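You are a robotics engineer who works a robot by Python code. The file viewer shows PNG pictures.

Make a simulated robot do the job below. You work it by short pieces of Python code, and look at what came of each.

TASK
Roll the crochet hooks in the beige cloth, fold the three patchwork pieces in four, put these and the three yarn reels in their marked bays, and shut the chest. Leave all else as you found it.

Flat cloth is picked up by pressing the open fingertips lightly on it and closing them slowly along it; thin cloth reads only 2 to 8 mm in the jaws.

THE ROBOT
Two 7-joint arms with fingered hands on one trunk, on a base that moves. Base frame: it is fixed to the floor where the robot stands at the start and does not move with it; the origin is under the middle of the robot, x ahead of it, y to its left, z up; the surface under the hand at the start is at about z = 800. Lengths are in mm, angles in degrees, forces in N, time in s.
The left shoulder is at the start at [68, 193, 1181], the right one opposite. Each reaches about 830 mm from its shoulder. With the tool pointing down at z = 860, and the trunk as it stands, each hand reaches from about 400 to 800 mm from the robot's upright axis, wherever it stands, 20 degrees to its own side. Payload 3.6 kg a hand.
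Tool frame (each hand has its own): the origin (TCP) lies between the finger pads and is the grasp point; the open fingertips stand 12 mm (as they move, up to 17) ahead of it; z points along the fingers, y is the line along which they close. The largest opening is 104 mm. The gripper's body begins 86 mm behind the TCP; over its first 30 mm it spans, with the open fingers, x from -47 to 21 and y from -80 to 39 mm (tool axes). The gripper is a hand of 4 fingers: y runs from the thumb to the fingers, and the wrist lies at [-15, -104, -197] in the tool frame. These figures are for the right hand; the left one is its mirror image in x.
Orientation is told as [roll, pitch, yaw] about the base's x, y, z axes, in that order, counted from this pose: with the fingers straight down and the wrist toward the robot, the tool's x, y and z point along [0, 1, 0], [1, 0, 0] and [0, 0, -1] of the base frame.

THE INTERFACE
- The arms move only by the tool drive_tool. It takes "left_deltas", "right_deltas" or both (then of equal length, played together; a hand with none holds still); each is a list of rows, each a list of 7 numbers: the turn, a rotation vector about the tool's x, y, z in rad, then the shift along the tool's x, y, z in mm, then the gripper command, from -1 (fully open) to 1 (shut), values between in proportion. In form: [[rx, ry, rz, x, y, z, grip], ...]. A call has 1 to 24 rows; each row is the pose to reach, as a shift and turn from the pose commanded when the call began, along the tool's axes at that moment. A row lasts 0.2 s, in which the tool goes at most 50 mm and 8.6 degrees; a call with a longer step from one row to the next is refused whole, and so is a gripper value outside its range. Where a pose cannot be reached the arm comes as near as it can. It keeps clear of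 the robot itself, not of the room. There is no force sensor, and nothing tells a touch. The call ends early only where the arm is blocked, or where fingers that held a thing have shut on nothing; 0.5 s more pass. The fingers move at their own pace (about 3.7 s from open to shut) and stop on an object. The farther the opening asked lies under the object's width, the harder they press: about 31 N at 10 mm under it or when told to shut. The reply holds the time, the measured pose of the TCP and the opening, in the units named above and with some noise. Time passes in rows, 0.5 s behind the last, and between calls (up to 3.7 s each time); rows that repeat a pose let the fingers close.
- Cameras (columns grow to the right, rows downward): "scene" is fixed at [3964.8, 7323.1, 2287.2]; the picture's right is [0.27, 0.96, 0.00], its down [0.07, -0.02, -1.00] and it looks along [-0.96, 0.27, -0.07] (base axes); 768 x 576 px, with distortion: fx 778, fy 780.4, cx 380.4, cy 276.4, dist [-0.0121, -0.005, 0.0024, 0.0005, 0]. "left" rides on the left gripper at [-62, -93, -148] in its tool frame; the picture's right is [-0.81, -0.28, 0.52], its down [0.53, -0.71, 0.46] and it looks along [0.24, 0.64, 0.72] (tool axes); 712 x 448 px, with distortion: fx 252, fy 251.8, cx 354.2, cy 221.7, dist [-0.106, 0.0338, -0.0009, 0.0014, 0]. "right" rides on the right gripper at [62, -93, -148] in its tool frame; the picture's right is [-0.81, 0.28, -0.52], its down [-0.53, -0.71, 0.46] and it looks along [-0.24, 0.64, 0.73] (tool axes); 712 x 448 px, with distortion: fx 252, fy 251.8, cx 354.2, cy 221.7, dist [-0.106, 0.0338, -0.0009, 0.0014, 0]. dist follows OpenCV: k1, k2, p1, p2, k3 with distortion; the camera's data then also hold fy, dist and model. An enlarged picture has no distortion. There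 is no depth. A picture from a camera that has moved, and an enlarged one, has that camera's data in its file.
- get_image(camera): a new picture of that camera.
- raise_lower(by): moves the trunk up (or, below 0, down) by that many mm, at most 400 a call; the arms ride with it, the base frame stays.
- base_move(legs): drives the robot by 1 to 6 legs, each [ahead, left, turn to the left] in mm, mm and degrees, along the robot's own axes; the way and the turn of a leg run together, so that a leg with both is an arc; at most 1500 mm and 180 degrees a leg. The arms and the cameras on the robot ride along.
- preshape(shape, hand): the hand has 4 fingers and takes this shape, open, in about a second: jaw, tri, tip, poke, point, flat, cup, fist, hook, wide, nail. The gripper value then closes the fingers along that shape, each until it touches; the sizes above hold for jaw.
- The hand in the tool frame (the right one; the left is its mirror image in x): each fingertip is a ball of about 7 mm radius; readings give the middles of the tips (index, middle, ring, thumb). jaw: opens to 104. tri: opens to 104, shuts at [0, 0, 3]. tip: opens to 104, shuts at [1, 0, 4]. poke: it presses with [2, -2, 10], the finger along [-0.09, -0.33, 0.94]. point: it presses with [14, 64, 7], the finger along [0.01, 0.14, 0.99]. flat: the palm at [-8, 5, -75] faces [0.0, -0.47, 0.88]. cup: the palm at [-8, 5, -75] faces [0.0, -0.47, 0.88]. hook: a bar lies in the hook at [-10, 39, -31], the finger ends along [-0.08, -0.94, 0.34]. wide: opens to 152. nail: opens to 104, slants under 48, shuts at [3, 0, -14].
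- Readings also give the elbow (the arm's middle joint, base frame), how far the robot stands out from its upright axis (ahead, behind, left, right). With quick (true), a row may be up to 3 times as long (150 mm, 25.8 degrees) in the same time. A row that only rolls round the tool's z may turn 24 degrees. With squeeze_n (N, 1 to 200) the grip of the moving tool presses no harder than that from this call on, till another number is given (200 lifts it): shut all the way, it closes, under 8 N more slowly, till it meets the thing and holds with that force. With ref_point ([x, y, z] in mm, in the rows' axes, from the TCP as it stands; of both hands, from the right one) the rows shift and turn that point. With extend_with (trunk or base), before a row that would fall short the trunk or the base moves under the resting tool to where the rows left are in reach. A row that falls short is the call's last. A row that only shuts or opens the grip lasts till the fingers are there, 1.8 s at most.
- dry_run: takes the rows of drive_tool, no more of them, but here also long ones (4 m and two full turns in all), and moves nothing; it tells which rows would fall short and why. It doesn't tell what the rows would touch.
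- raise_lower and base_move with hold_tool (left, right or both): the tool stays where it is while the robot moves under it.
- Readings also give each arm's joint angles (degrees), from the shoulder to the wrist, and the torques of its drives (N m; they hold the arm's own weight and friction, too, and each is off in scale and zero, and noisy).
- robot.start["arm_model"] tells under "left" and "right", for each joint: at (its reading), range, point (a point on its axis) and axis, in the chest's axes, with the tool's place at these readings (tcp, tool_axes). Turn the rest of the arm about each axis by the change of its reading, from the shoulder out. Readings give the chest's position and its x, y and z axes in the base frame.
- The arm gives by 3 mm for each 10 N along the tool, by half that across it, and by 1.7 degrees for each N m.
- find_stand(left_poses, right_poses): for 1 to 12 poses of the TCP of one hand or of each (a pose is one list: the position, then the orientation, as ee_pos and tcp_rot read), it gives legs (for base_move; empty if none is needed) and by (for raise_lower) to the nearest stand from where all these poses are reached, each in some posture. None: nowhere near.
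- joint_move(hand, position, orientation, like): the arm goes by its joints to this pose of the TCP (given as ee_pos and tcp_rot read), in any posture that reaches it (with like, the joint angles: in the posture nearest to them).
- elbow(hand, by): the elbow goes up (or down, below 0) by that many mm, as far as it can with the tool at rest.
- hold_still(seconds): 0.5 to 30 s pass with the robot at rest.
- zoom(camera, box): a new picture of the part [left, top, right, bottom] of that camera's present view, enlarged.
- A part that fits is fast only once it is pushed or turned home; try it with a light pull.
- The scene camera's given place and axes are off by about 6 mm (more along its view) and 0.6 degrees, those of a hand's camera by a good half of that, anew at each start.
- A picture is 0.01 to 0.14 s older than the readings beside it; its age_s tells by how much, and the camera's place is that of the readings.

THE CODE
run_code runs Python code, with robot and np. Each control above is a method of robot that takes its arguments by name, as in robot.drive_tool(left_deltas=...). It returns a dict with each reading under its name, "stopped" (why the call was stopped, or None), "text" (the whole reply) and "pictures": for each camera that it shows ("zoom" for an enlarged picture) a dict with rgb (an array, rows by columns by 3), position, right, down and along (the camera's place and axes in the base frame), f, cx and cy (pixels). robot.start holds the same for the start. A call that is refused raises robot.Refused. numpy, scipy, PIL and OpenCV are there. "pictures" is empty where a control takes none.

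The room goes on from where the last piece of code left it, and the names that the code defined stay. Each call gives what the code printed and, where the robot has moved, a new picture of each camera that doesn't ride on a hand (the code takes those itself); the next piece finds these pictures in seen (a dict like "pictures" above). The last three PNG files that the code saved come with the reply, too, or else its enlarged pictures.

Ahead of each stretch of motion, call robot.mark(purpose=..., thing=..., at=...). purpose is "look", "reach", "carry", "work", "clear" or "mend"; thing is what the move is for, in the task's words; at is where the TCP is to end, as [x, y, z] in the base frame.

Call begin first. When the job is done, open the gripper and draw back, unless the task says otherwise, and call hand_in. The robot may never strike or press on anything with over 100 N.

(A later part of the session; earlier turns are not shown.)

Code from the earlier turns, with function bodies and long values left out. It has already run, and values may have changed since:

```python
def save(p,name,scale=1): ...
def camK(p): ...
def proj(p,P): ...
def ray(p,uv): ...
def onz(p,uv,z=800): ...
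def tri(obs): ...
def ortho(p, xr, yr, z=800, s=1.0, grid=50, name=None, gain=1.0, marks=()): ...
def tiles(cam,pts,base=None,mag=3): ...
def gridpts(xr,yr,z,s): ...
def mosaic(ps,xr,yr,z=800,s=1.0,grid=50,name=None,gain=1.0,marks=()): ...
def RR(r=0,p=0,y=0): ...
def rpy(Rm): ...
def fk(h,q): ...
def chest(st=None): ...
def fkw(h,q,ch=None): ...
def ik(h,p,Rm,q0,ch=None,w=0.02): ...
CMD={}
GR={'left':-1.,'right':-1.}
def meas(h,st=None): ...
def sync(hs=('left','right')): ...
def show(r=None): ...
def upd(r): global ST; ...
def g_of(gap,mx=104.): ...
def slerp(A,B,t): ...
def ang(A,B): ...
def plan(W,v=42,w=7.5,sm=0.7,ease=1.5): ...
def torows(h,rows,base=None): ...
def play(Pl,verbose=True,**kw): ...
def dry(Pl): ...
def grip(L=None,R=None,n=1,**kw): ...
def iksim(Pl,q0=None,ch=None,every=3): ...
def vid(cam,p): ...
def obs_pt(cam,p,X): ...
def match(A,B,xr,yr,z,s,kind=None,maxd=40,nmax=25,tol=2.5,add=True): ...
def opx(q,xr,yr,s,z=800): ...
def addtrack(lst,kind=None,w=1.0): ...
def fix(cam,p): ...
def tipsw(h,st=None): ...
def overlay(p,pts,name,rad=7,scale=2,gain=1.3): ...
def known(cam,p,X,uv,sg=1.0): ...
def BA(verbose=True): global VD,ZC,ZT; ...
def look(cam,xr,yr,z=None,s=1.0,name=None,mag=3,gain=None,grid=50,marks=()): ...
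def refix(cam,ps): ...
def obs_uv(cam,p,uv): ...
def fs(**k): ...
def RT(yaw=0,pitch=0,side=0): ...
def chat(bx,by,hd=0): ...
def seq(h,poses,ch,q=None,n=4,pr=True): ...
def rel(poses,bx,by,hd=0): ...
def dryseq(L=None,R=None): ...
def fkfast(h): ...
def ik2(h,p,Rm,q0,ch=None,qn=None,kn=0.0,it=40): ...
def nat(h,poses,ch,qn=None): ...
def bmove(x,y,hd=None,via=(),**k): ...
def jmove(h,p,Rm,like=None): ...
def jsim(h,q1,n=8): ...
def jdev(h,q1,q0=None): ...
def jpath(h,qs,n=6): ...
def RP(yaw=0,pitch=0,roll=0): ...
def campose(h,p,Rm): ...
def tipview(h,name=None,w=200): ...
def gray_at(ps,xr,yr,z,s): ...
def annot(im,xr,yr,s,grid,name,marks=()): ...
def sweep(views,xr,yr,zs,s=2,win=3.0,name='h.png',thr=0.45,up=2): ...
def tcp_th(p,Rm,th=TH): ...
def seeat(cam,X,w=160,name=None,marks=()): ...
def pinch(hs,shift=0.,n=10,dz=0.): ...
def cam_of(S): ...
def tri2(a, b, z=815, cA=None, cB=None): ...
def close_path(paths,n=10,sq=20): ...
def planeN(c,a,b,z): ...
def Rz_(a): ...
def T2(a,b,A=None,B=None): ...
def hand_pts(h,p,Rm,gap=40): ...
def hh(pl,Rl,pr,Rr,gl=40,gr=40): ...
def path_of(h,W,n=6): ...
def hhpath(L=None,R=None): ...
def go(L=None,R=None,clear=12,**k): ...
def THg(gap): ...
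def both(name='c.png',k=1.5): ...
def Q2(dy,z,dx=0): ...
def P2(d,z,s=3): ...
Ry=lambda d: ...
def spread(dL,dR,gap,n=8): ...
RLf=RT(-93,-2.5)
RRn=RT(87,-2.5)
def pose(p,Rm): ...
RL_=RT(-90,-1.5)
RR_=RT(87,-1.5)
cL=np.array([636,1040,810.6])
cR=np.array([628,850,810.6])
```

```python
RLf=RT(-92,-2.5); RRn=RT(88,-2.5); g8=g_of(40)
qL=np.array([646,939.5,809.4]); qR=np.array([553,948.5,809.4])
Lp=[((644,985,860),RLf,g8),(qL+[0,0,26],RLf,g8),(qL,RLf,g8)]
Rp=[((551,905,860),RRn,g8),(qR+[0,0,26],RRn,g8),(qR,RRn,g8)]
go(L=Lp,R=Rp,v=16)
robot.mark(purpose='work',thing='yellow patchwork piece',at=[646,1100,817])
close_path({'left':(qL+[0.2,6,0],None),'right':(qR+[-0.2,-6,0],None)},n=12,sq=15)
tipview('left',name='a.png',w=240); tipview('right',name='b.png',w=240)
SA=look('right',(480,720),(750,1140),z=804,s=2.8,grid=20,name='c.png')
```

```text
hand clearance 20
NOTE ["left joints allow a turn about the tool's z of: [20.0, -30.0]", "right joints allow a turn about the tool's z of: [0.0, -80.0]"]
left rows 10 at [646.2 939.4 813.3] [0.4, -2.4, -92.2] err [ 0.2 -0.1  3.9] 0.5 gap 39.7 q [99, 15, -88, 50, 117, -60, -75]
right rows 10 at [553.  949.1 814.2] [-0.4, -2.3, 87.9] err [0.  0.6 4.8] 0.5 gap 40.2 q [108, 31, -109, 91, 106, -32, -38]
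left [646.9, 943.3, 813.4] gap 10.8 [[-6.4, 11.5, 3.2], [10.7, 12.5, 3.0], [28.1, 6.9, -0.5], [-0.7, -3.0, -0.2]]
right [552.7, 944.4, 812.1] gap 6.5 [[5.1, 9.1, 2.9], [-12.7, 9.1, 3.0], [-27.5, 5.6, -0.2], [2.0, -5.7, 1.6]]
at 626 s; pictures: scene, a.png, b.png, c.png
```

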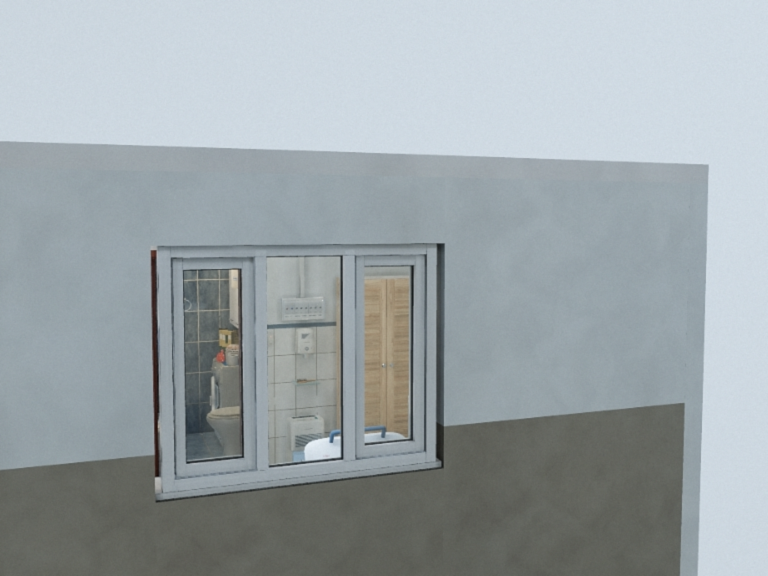

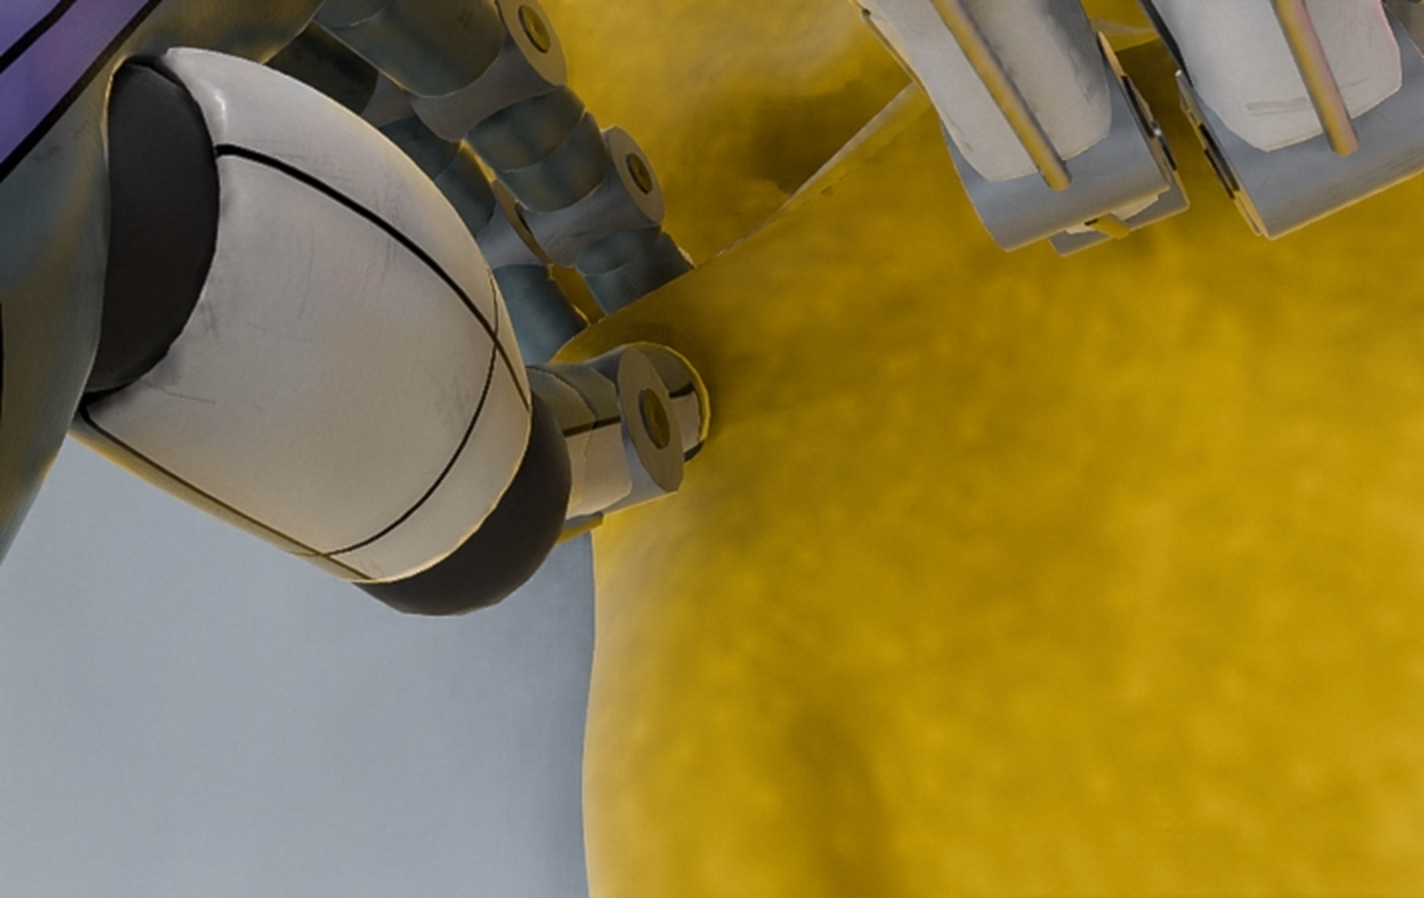

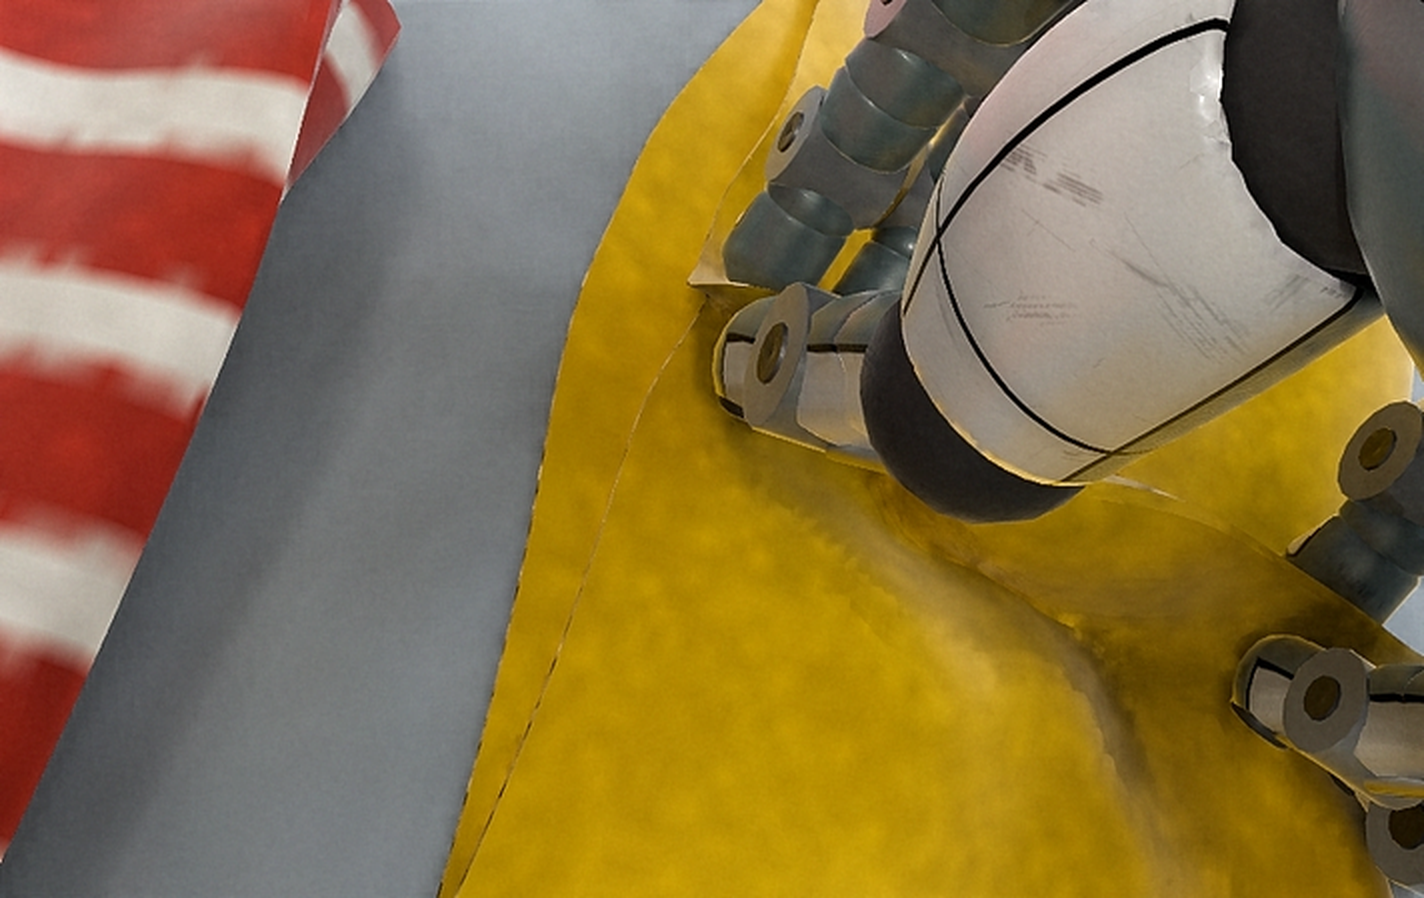

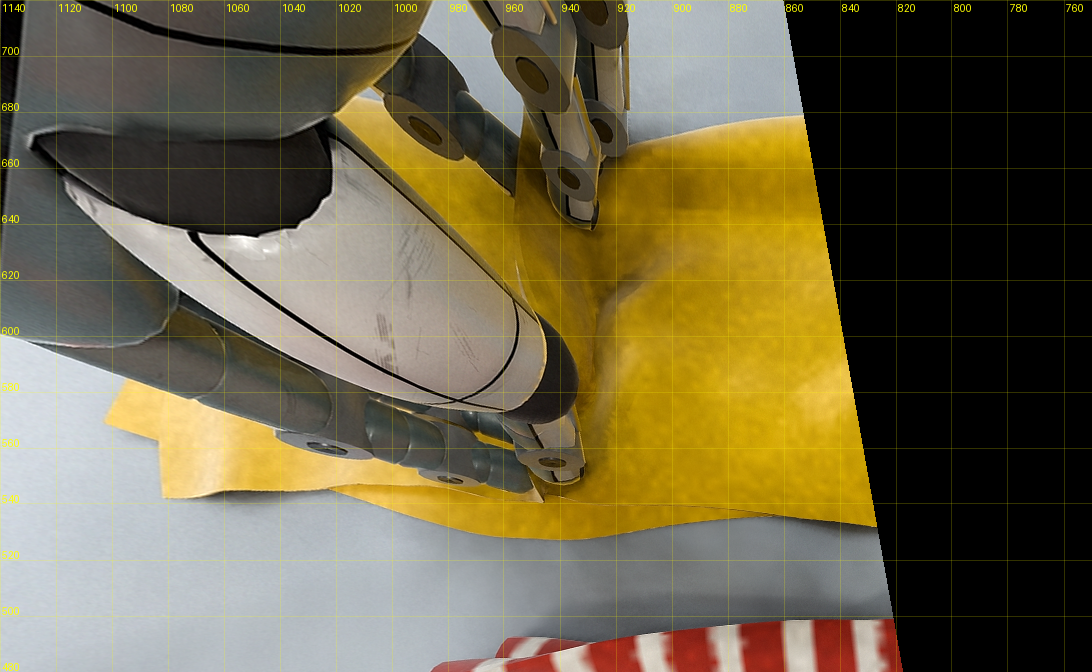

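```python
robot.mark(purpose='mend',thing='yellow patchwork piece',at=[537,948,809])
RRs=Ry(-7)@RT(84,-1.5)
p=CMD['right'][0].copy()
go(R=[(p+[0,0,7],RRn,None)],v=6)
grip(R=g_of(42))
go(R=[((545,947,828),RRs,None),((537,948,820),RRs,None)],v=8)
print(tipsw('right').round(1))
SB=look('right',(490,640),(860,1040),z=802,s=5.5,grid=10,name='a.png')
SA=look('left',(490,640),(860,1040),z=802,s=5.5,grid=10,name='b.png')
tipview('right',name='c.png',w=240)
```

```text
hand clearance 22
NOTE ["right joints allow a turn about the tool's z of: [10.0, -100.0]"]
right rows 3 at [552.3 942.8 816.5] [-0.2, -2.8, 87.9] err [-0.5  0.3  0.1] 0.4 gap 5.1 q [108, 32, -108, 92, 107, -32, -40]
NOTE ["right joints allow a turn about the tool's z of: [10.0, -100.0]"]
right rows 1 at [552.1 942.9 816.5] [-0.1, -2.8, 87.9] err [-0.7  0.4  0.1] 0.3 gap 40.8 q [108, 32, -108, 92, 107, -32, -40]
hand clearance 24
NOTE ["right joints allow a turn about the tool's z of: [0.0, 0.0]"]
right rows 5 at [536.2 948.7 820. ] [-7.0, -2.5, 84.2] err [-0.8  0.7  0. ] 0.3 gap 40.8 q [116, 32, -120, 104, 77, -21, -5]
[[533.  977.4 816.5]
 [550.1 976.  819.4]
 [566.9 973.7 823.1]
 [533.7 919.4 815. ]]
at 630 s; pictures: scene, a.png, b.png, c.png
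```

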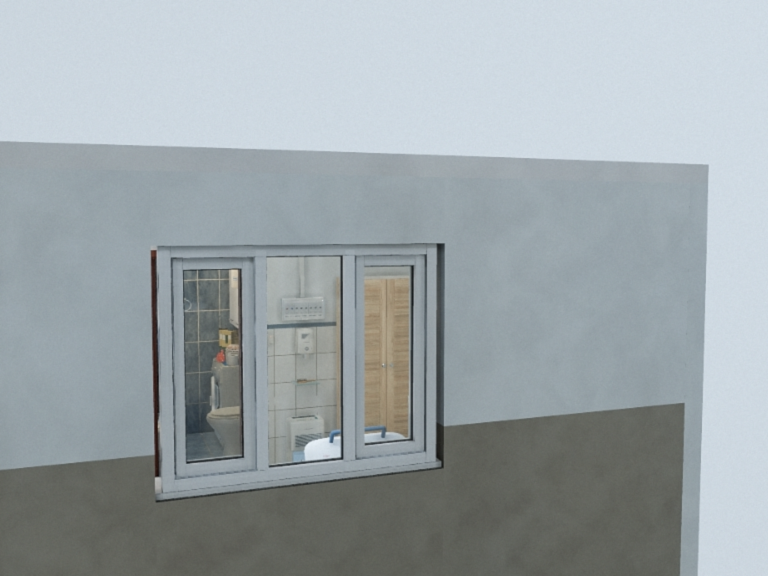

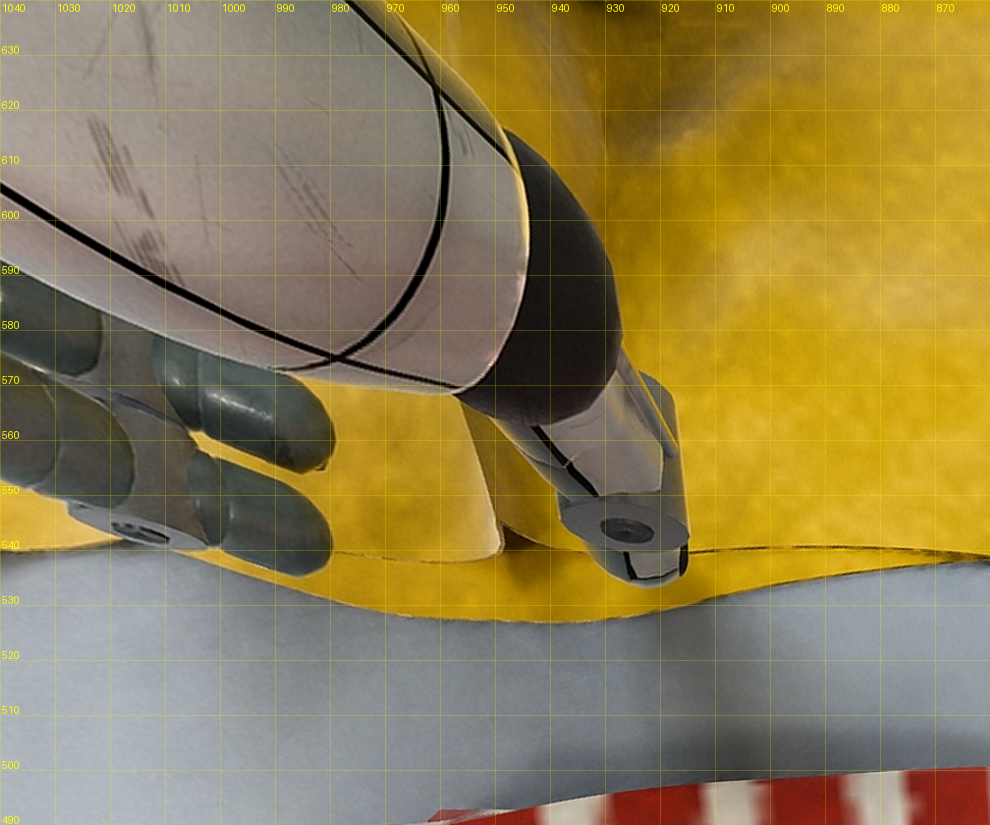

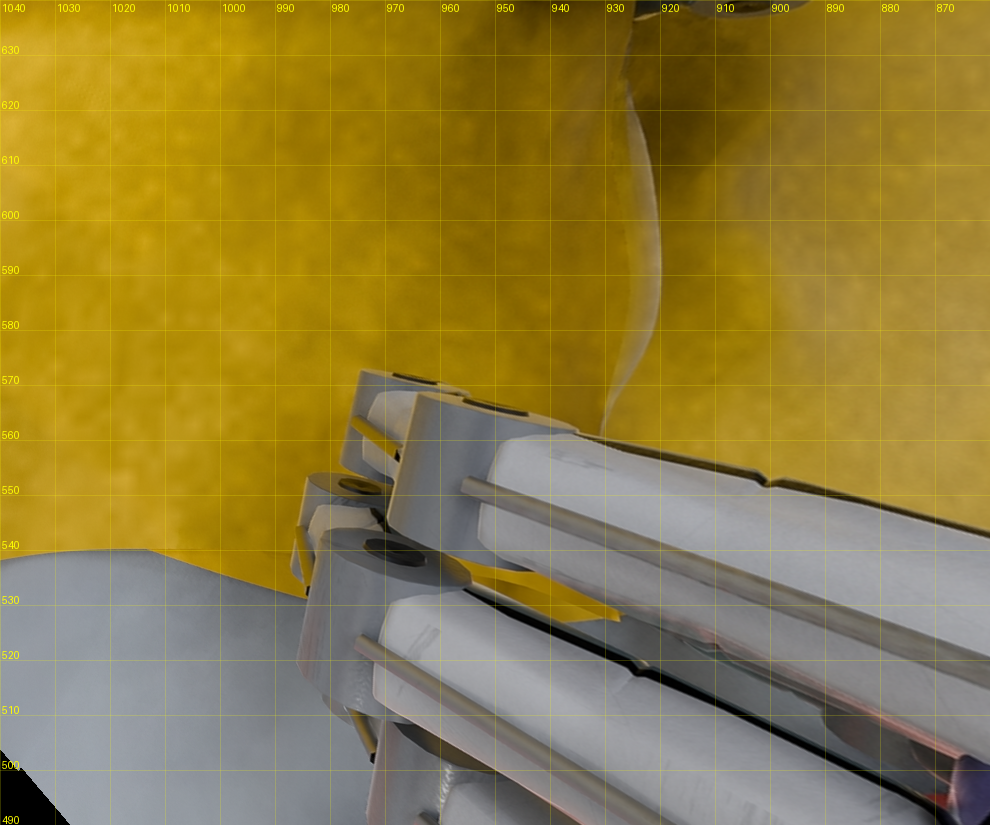

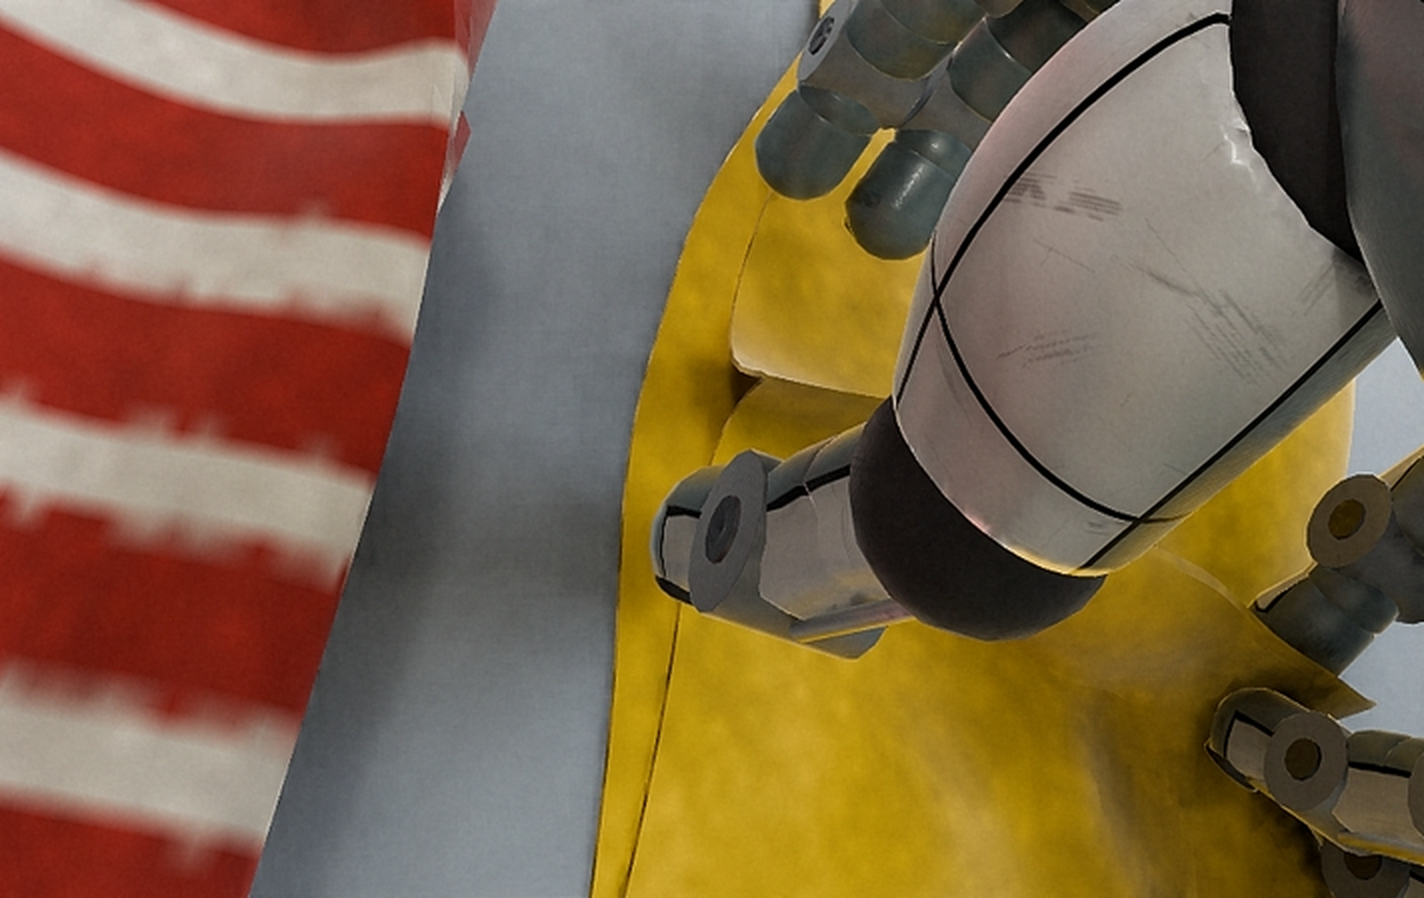

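```python
go(R=[((549,948,817),RRs,None),((549,948,811.8),RRs,None),((559,948,811.8),RRs,None),((557,948,820),RRs,None),((540,948,820),RRs,None)],v=5,ease=0.3,sm=0.2,clear=5)
print(tipsw('right').round(1))
SB=look('right',(490,640),(860,1040),z=802,s=5.5,grid=10,name='a.png')
```

```text
hand clearance 24
NOTE ["right joints allow a turn about the tool's z of: [0.0, 0.0]"]
right rows 11 at [539.2 948.3 820.1] [-7.0, -2.4, 84.2] err [-0.8  0.3  0.1] 0.2 gap 41.0 q [117, 31, -121, 103, 78, -20, -6]
[[536.  976.9 816.5]
 [553.1 975.6 819.4]
 [569.9 973.3 823.2]
 [536.7 919.  815.2]]
at 633 s; pictures: scene, a.png
```

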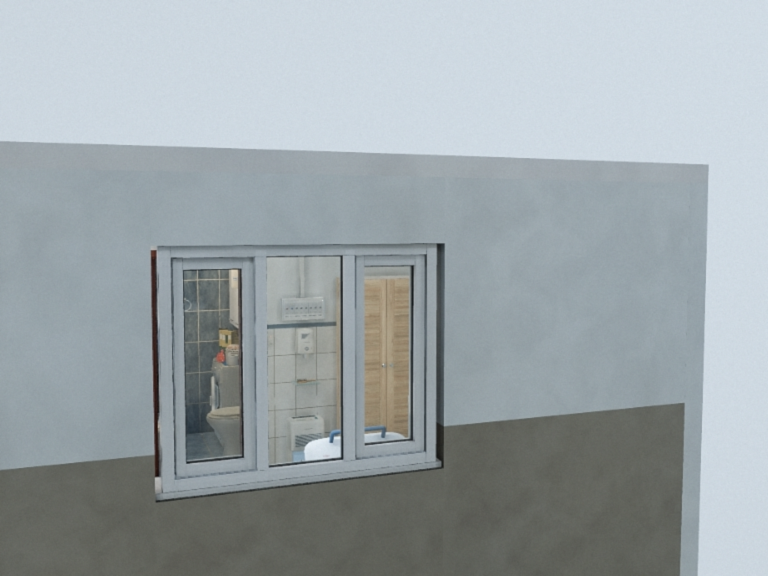

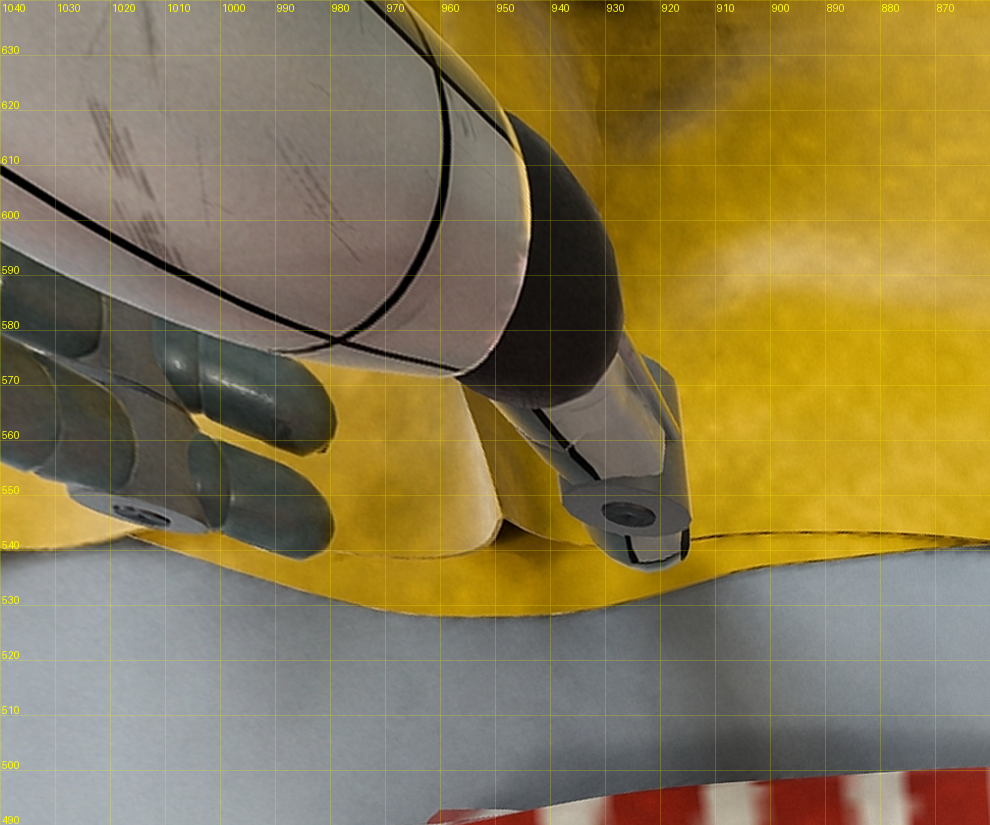

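```python
RRs=Ry(-7)@RT(85,-1.2)
q=np.array([538.6,950,809.2])
go(R=[(q+[0,0,7],RRs,g_of(37)),(q,RRs,None)],v=4,ease=0.5)
print(tipsw('right').round(1))
close_path({'right':(q+[0,-6,0],None)},n=12,sq=15)
SB=look('right',(490,700),(780,1130),z=802,s=3,grid=10,name='a.png')
tipview('right',name='c.png',w=160)
```

```text
NOTE ["right joints allow a turn about the tool's z of: [0.0, 0.0]"]
right rows 4 at [538.1 951.1 813.4] [-7.1, -1.8, 85.1] err [-0.5  1.1  4.2] 0.2 gap 38.3 q [116, 30, -121, 101, 79, -20, -8]
[[535.3 977.4 809.5]
 [552.  976.2 811.2]
 [568.3 975.6 816.1]
 [536.1 926.  809.5]]
right [537.9, 946.0, 812.4] gap 7.3 [[5.8, 11.6, 2.7], [-10.7, 8.7, 2.8], [-28.4, 6.4, 0.6], [1.0, -0.9, -0.1]]
at 639 s; pictures: scene, a.png, c.png
```

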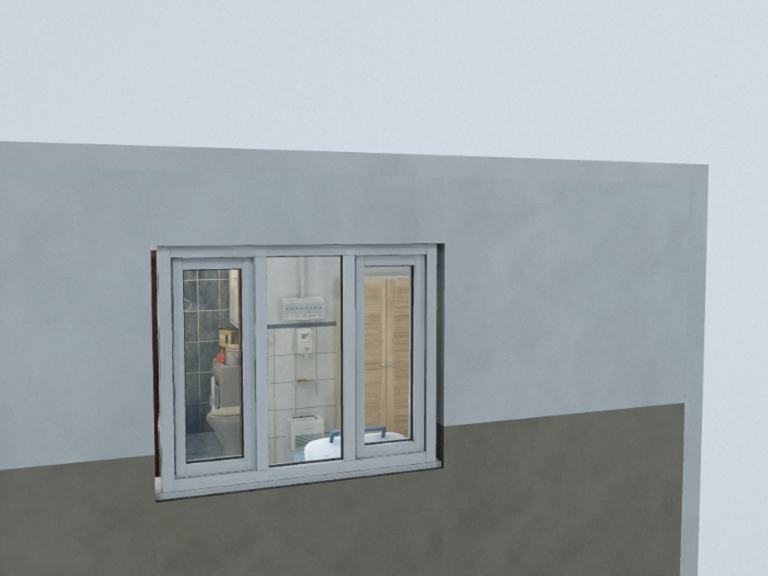

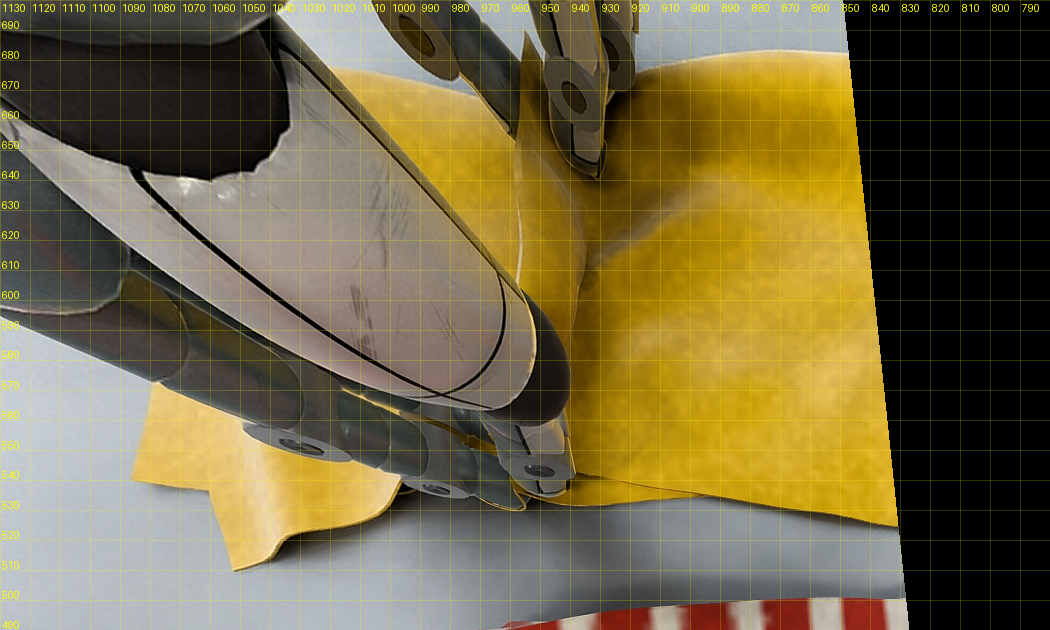

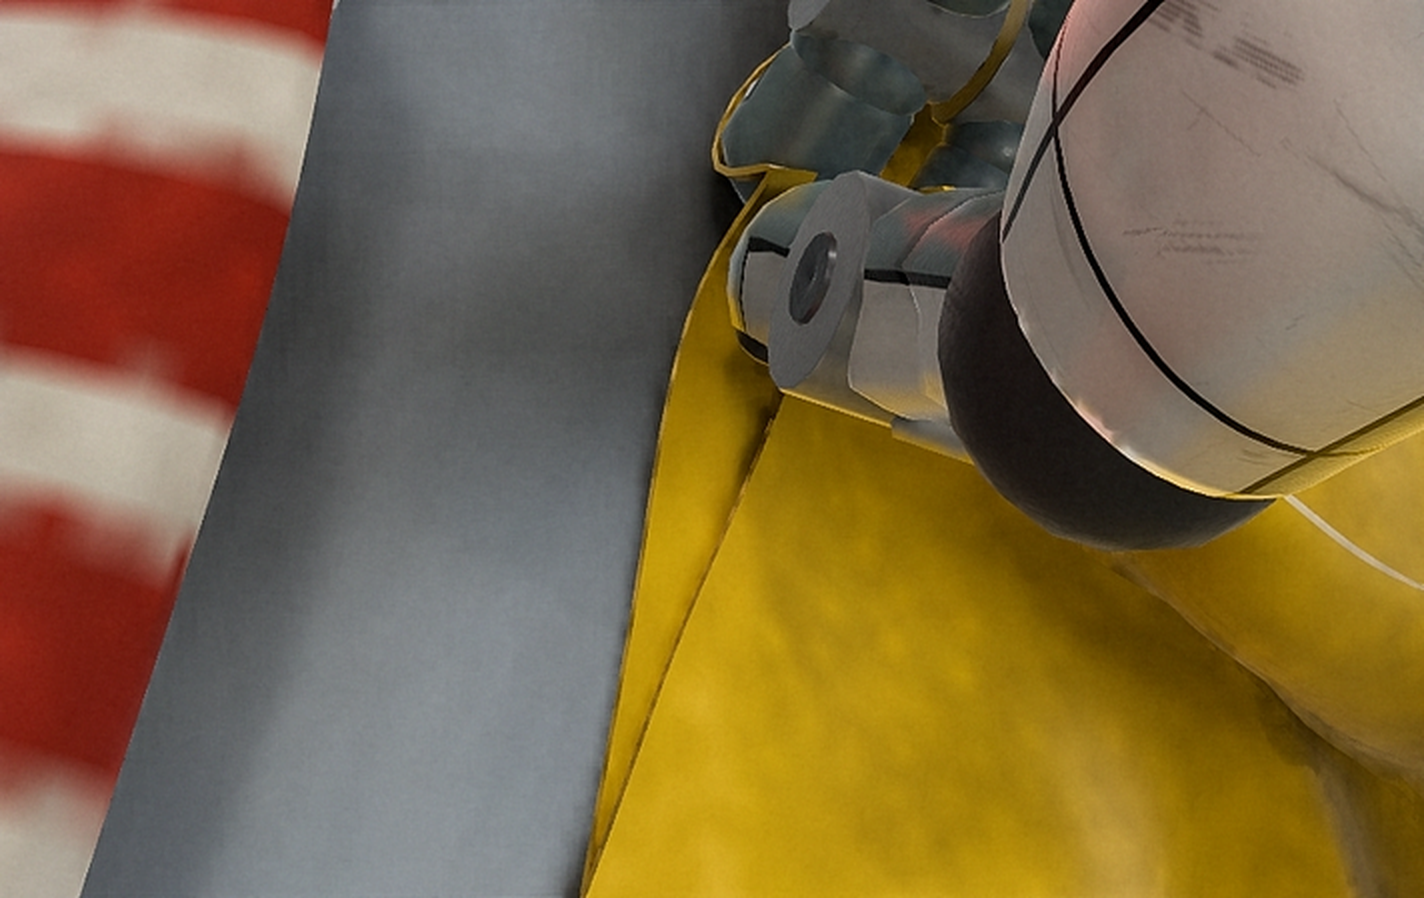

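```python
show()
print(CMD['left'][0], CMD['right'][0], GR)
both('cur.png',1)
```

```text
t 638.7 stopped None base [67.5, 910.0, 3.7] chest [118.9, 916.2, 1188.3] bow 27.2
  left [647.0, 944.2, 813.6] [0.3, -2.9, -92.2] gap 10.3 jaw q [98.4, 15.1, -87.9, 49.2, 117.6, -60.3, -75.9] elb [415.0, 1180.0, 1080.0]
  right [537.9, 946.0, 812.4] [-7.2, -2.4, 85.2] gap 7.3 jaw q [116.0, 30.9, -121.5, 101.9, 79.9, -19.0, -9.1] elb [437.0, 603.0, 1158.0]
[646.2 945.5 809.4] [538.6 944.  809.2] {'left': 1.0, 'right': 1.0}
at 639 s; pictures: cur.png
```

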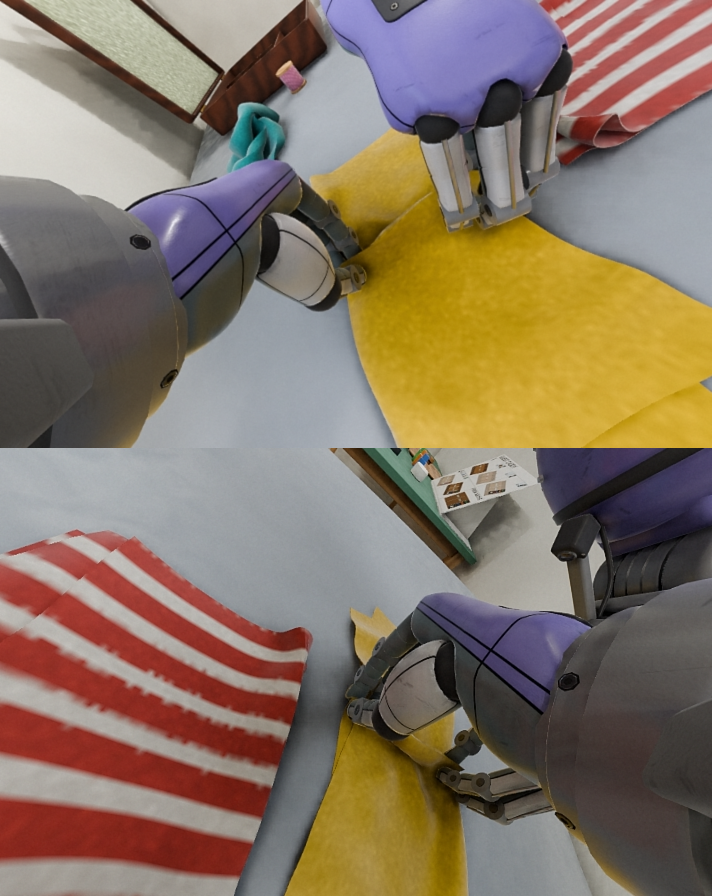

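```python
robot.mark(purpose='work',thing='yellow patchwork piece',at=[646,945,870])
pL,RL=CMD['left']; pR,RR_=CMD['right']
dryseq(L=[(pL+[0,0,60],RL),(pL+[0,0,170],RL)],R=[(pR+[0,0,60],RR_),(pR+[0,0,170],RR_)])
go(L=[(pL+[0,0,55],RL,None)],R=[(pR+[0,0,55],RR_,None)],v=15)
show()
both('cur.png',1.4)
```

```text
every row is in reach
NOTE ["left joints allow a turn about the tool's z of: [20.0, -30.0]", "right joints allow a turn about the tool's z of: [0.0, 0.0]"]
left rows 6 at [646.5 946.1 864.7] [0.1, -2.4, -92.3] err [0.3 0.6 0.3] 0.3 gap 7.8 q [104, 19, -89, 57, 118, -62, -69]
right rows 6 at [538.5 944.3 864.1] [-7.1, -2.1, 85.1] err [-0.1  0.3 -0.1] 0.3 gap 5.7 q [123, 33, -120, 107, 86, -23, -10]
t 640.4 stopped None base [67.5, 910.0, 3.7] chest [120.0, 916.3, 1187.6] bow 27.3
  left [646.5, 946.1, 864.7] [0.1, -2.4, -92.3] gap 7.8 jaw q [104.1, 18.7, -89.0, 57.1, 118.1, -61.8, -69.2] elb [418.0, 1200.0, 1109.0]
  right [538.5, 944.3, 864.1] [-7.1, -2.1, 85.1] gap 5.7 jaw q [123.3, 33.0, -120.5, 106.9, 85.9, -22.9, -9.9] elb [433.0, 593.0, 1192.0]
at 640 s; pictures: scene, cur.png
```

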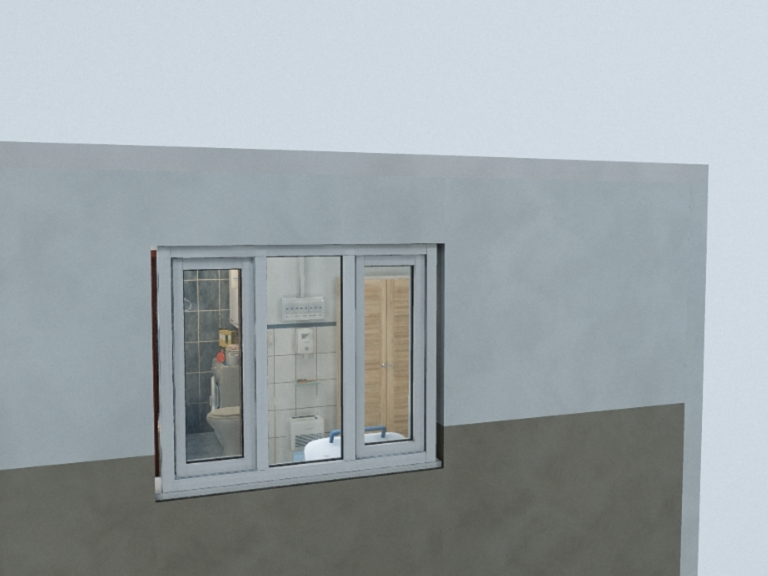

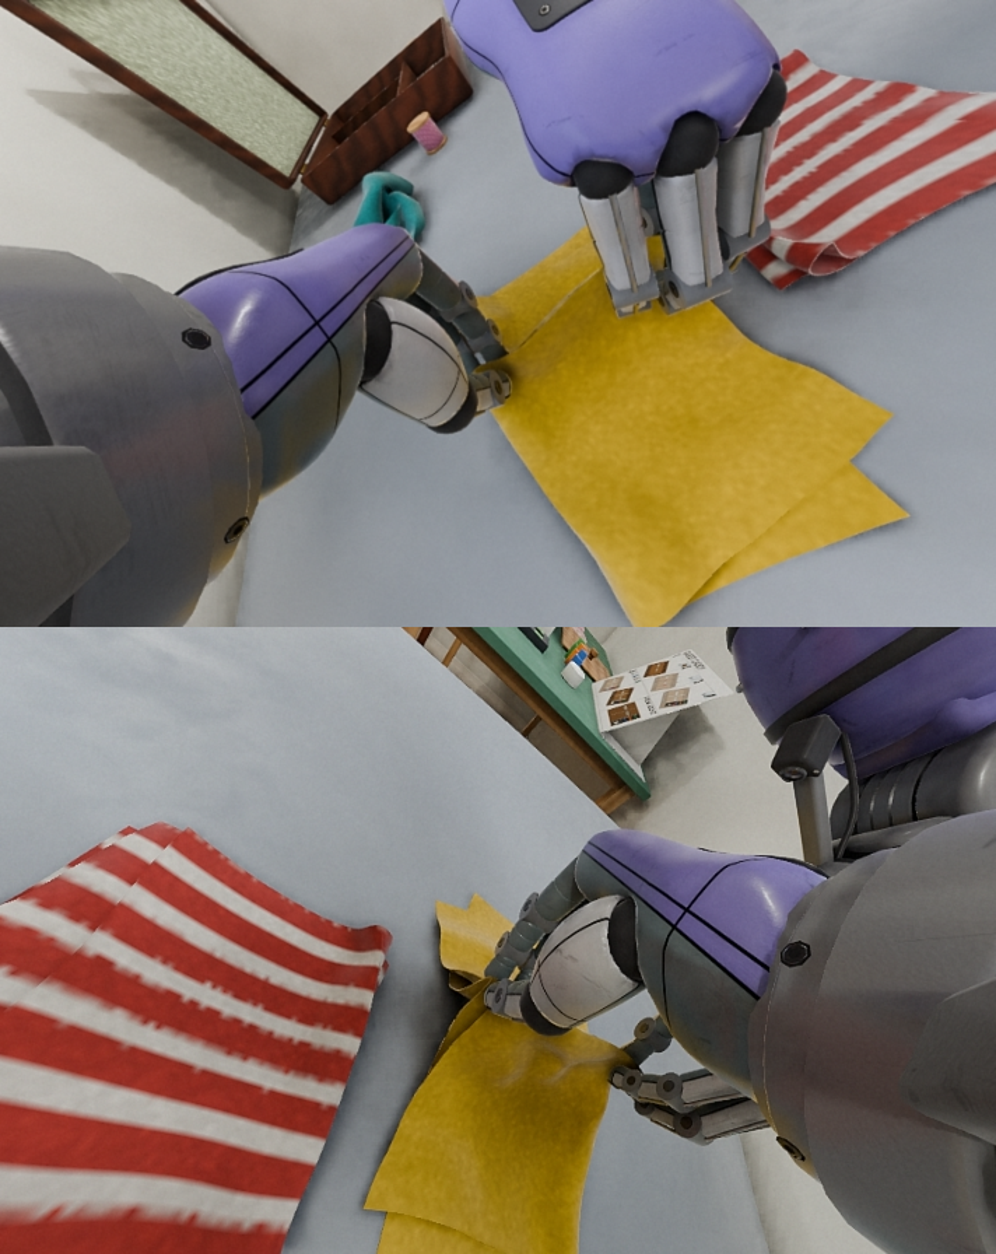

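```python
robot.mark(purpose='work',thing='yellow patchwork piece',at=[646,945,975])
pL,RL=CMD['left']; pR,RR_=CMD['right']
go(L=[(pL+[0,0,112],RL,None)],R=[(pR+[0,0,112],RR_,None)],v=22)
show()
both('cur.png',1.4)
```

```text
NOTE ["left joints allow a turn about the tool's z of: [30.0, -80.0]", "right joints allow a turn about the tool's z of: [0.0, -130.0]"]
left rows 7 at [646.4 946.  977.1] [0.1, -2.4, -92.2] err [0.2 0.5 0.7] 0.2 gap 5.9 q [114, 21, -87, 63, 120, -68, -61]
right rows 7 at [537.9 943.4 976.1] [-7.1, -2.0, 85.2] err [-0.7 -0.6 -0.1] 0.2 gap 5.4 q [133, 37, -112, 112, 100, -35, -15]
t 642.2 stopped None base [67.5, 910.0, 3.7] chest [119.0, 916.3, 1192.0] bow 26.9
  left [646.4, 946.0, 977.1] [0.1, -2.4, -92.2] gap 5.9 jaw q [114.0, 21.2, -87.1, 62.8, 120.3, -68.4, -60.6] elb [421.0, 1213.0, 1169.0]
  right [537.9, 943.4, 976.1] [-7.1, -2.0, 85.2] gap 5.4 jaw q [132.8, 37.2, -112.1, 111.5, 99.9, -34.6, -14.6] elb [415.0, 574.0, 1245.0]
at 643 s; pictures: scene, cur.png
```

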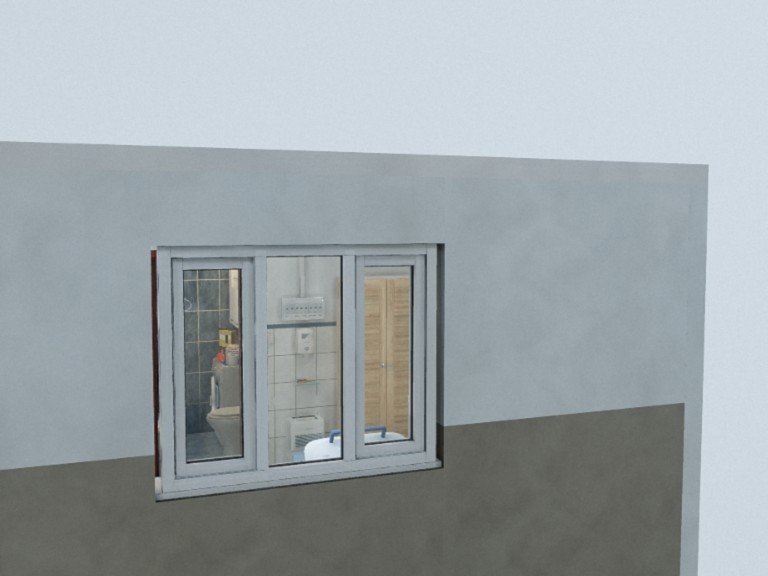

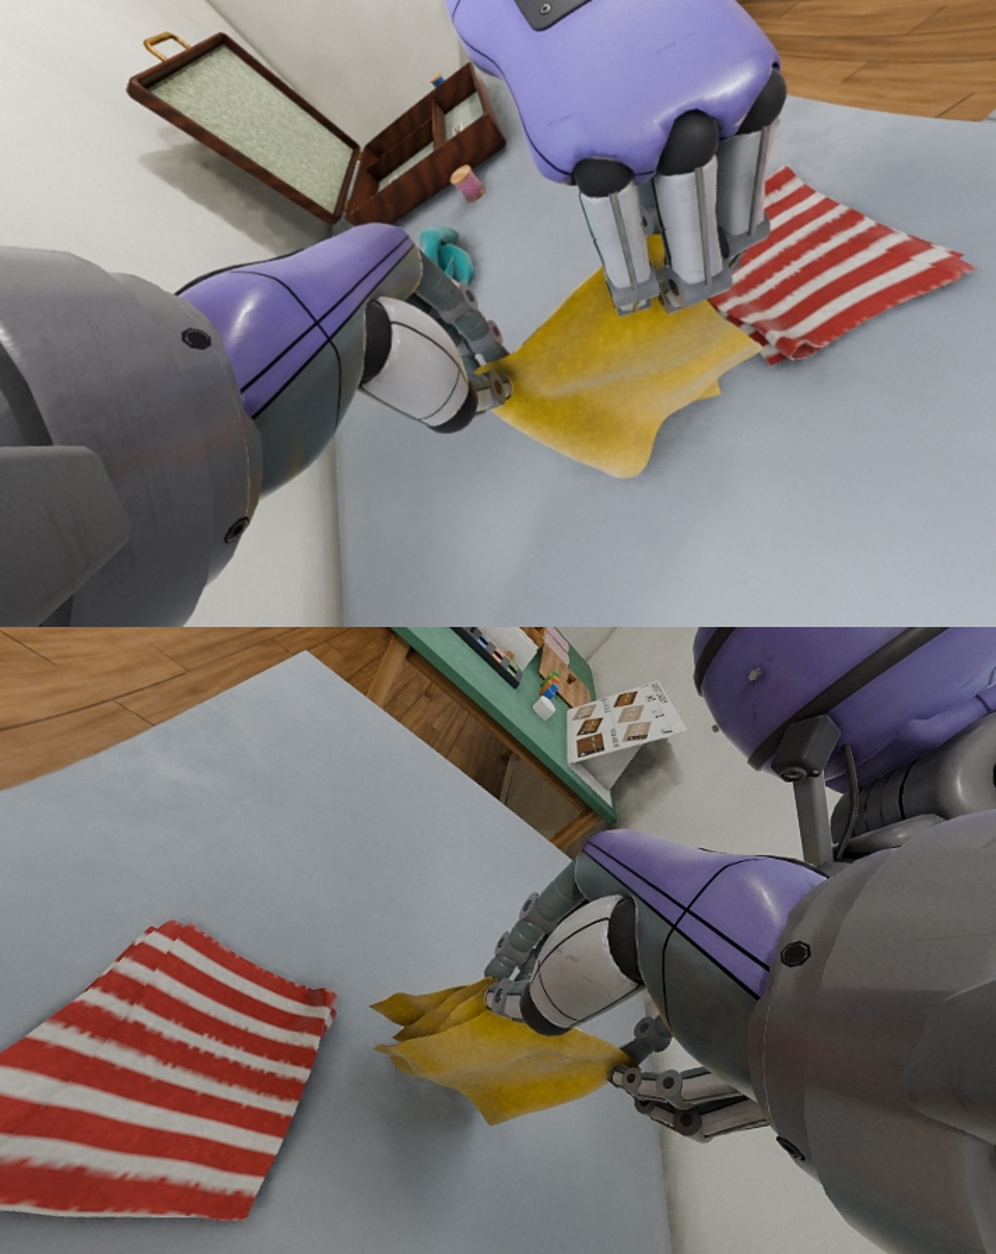

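```python
pL,RL=CMD['left']; pR,RR_=CMD['right']
d=[np.array(v,float) for v in ([-4,45,-16],[-10,130,-88],[-14,205,-157])]
WL=[(pL+v,RL) for v in d]; WR=[(pR+v,RR_) for v in d]
dryseq(L=WL,R=WR)
print([np.round(w[0],1) for w in WL])
go(L=[(a,b,None) for a,b in WL],R=[(a,b,None) for a,b in WR],v=20,test=True)
```

```text
every row is in reach
[array([642.2, 990.5, 960.4]), array([ 636.2, 1075.5,  888.4]), array([ 632.2, 1150.5,  819.4])]
hand clearance 45
rows 15
every row is in reach
left fingertips at the last pose, as now bent (base frame): [[626.0, 1141.0, 816.0], [644.0, 1141.0, 816.0], [661.0, 1145.0, 820.0], [632.0, 1155.0, 819.0]]
right fingertips at the last pose, as now bent (base frame): [[519.0, 1161.0, 816.0], [536.0, 1156.0, 819.0], [552.0, 1152.0, 823.0], [523.0, 1146.0, 819.0]]
at 644 s; pictures: scene
```

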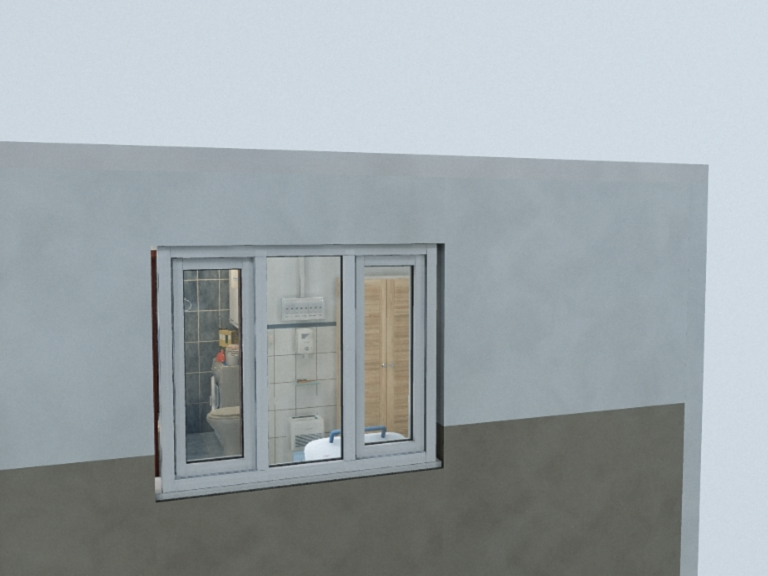

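```python
robot.mark(purpose='work',thing='yellow patchwork piece',at=[632,1150,819])
go(L=[(a,b,None) for a,b in WL],R=[(a,b,None) for a,b in WR],v=20)
show()
both('cur.png',1.4)
```

```text
NOTE ["left joints allow a turn about the tool's z of: [20.0, -50.0]", "right joints allow a turn about the tool's z of: [0.0, 0.0]"]
left rows 15 at [ 633.2 1151.3  821.3] [0.1, -2.6, -92.2] err [1.  0.8 1.9] 0.2 gap 5.9 q [97, 34, -85, 46, 124, -74, -95]
right rows 15 at [ 524.  1149.2  820.6] [-7.1, -2.0, 85.1] err [-0.6  0.2  1.4] 0.3 gap 5.1 q [110, -2, -114, 78, 76, -26, 7]
t 647.4 stopped None base [67.5, 910.0, 3.7] chest [118.8, 916.2, 1191.9] bow 26.9
  left [633.2, 1151.3, 821.3] [0.1, -2.6, -92.2] gap 5.9 jaw q [97.4, 34.5, -84.9, 46.3, 123.7, -74.0, -95.2] elb [375.0, 1277.0, 1094.0]
  right [524.0, 1149.2, 820.6] [-7.1, -2.0, 85.1] gap 5.1 jaw q [110.5, -2.2, -114.4, 77.5, 76.3, -26.4, 6.6] elb [453.0, 782.0, 1136.0]
at 648 s; pictures: scene, cur.png
```

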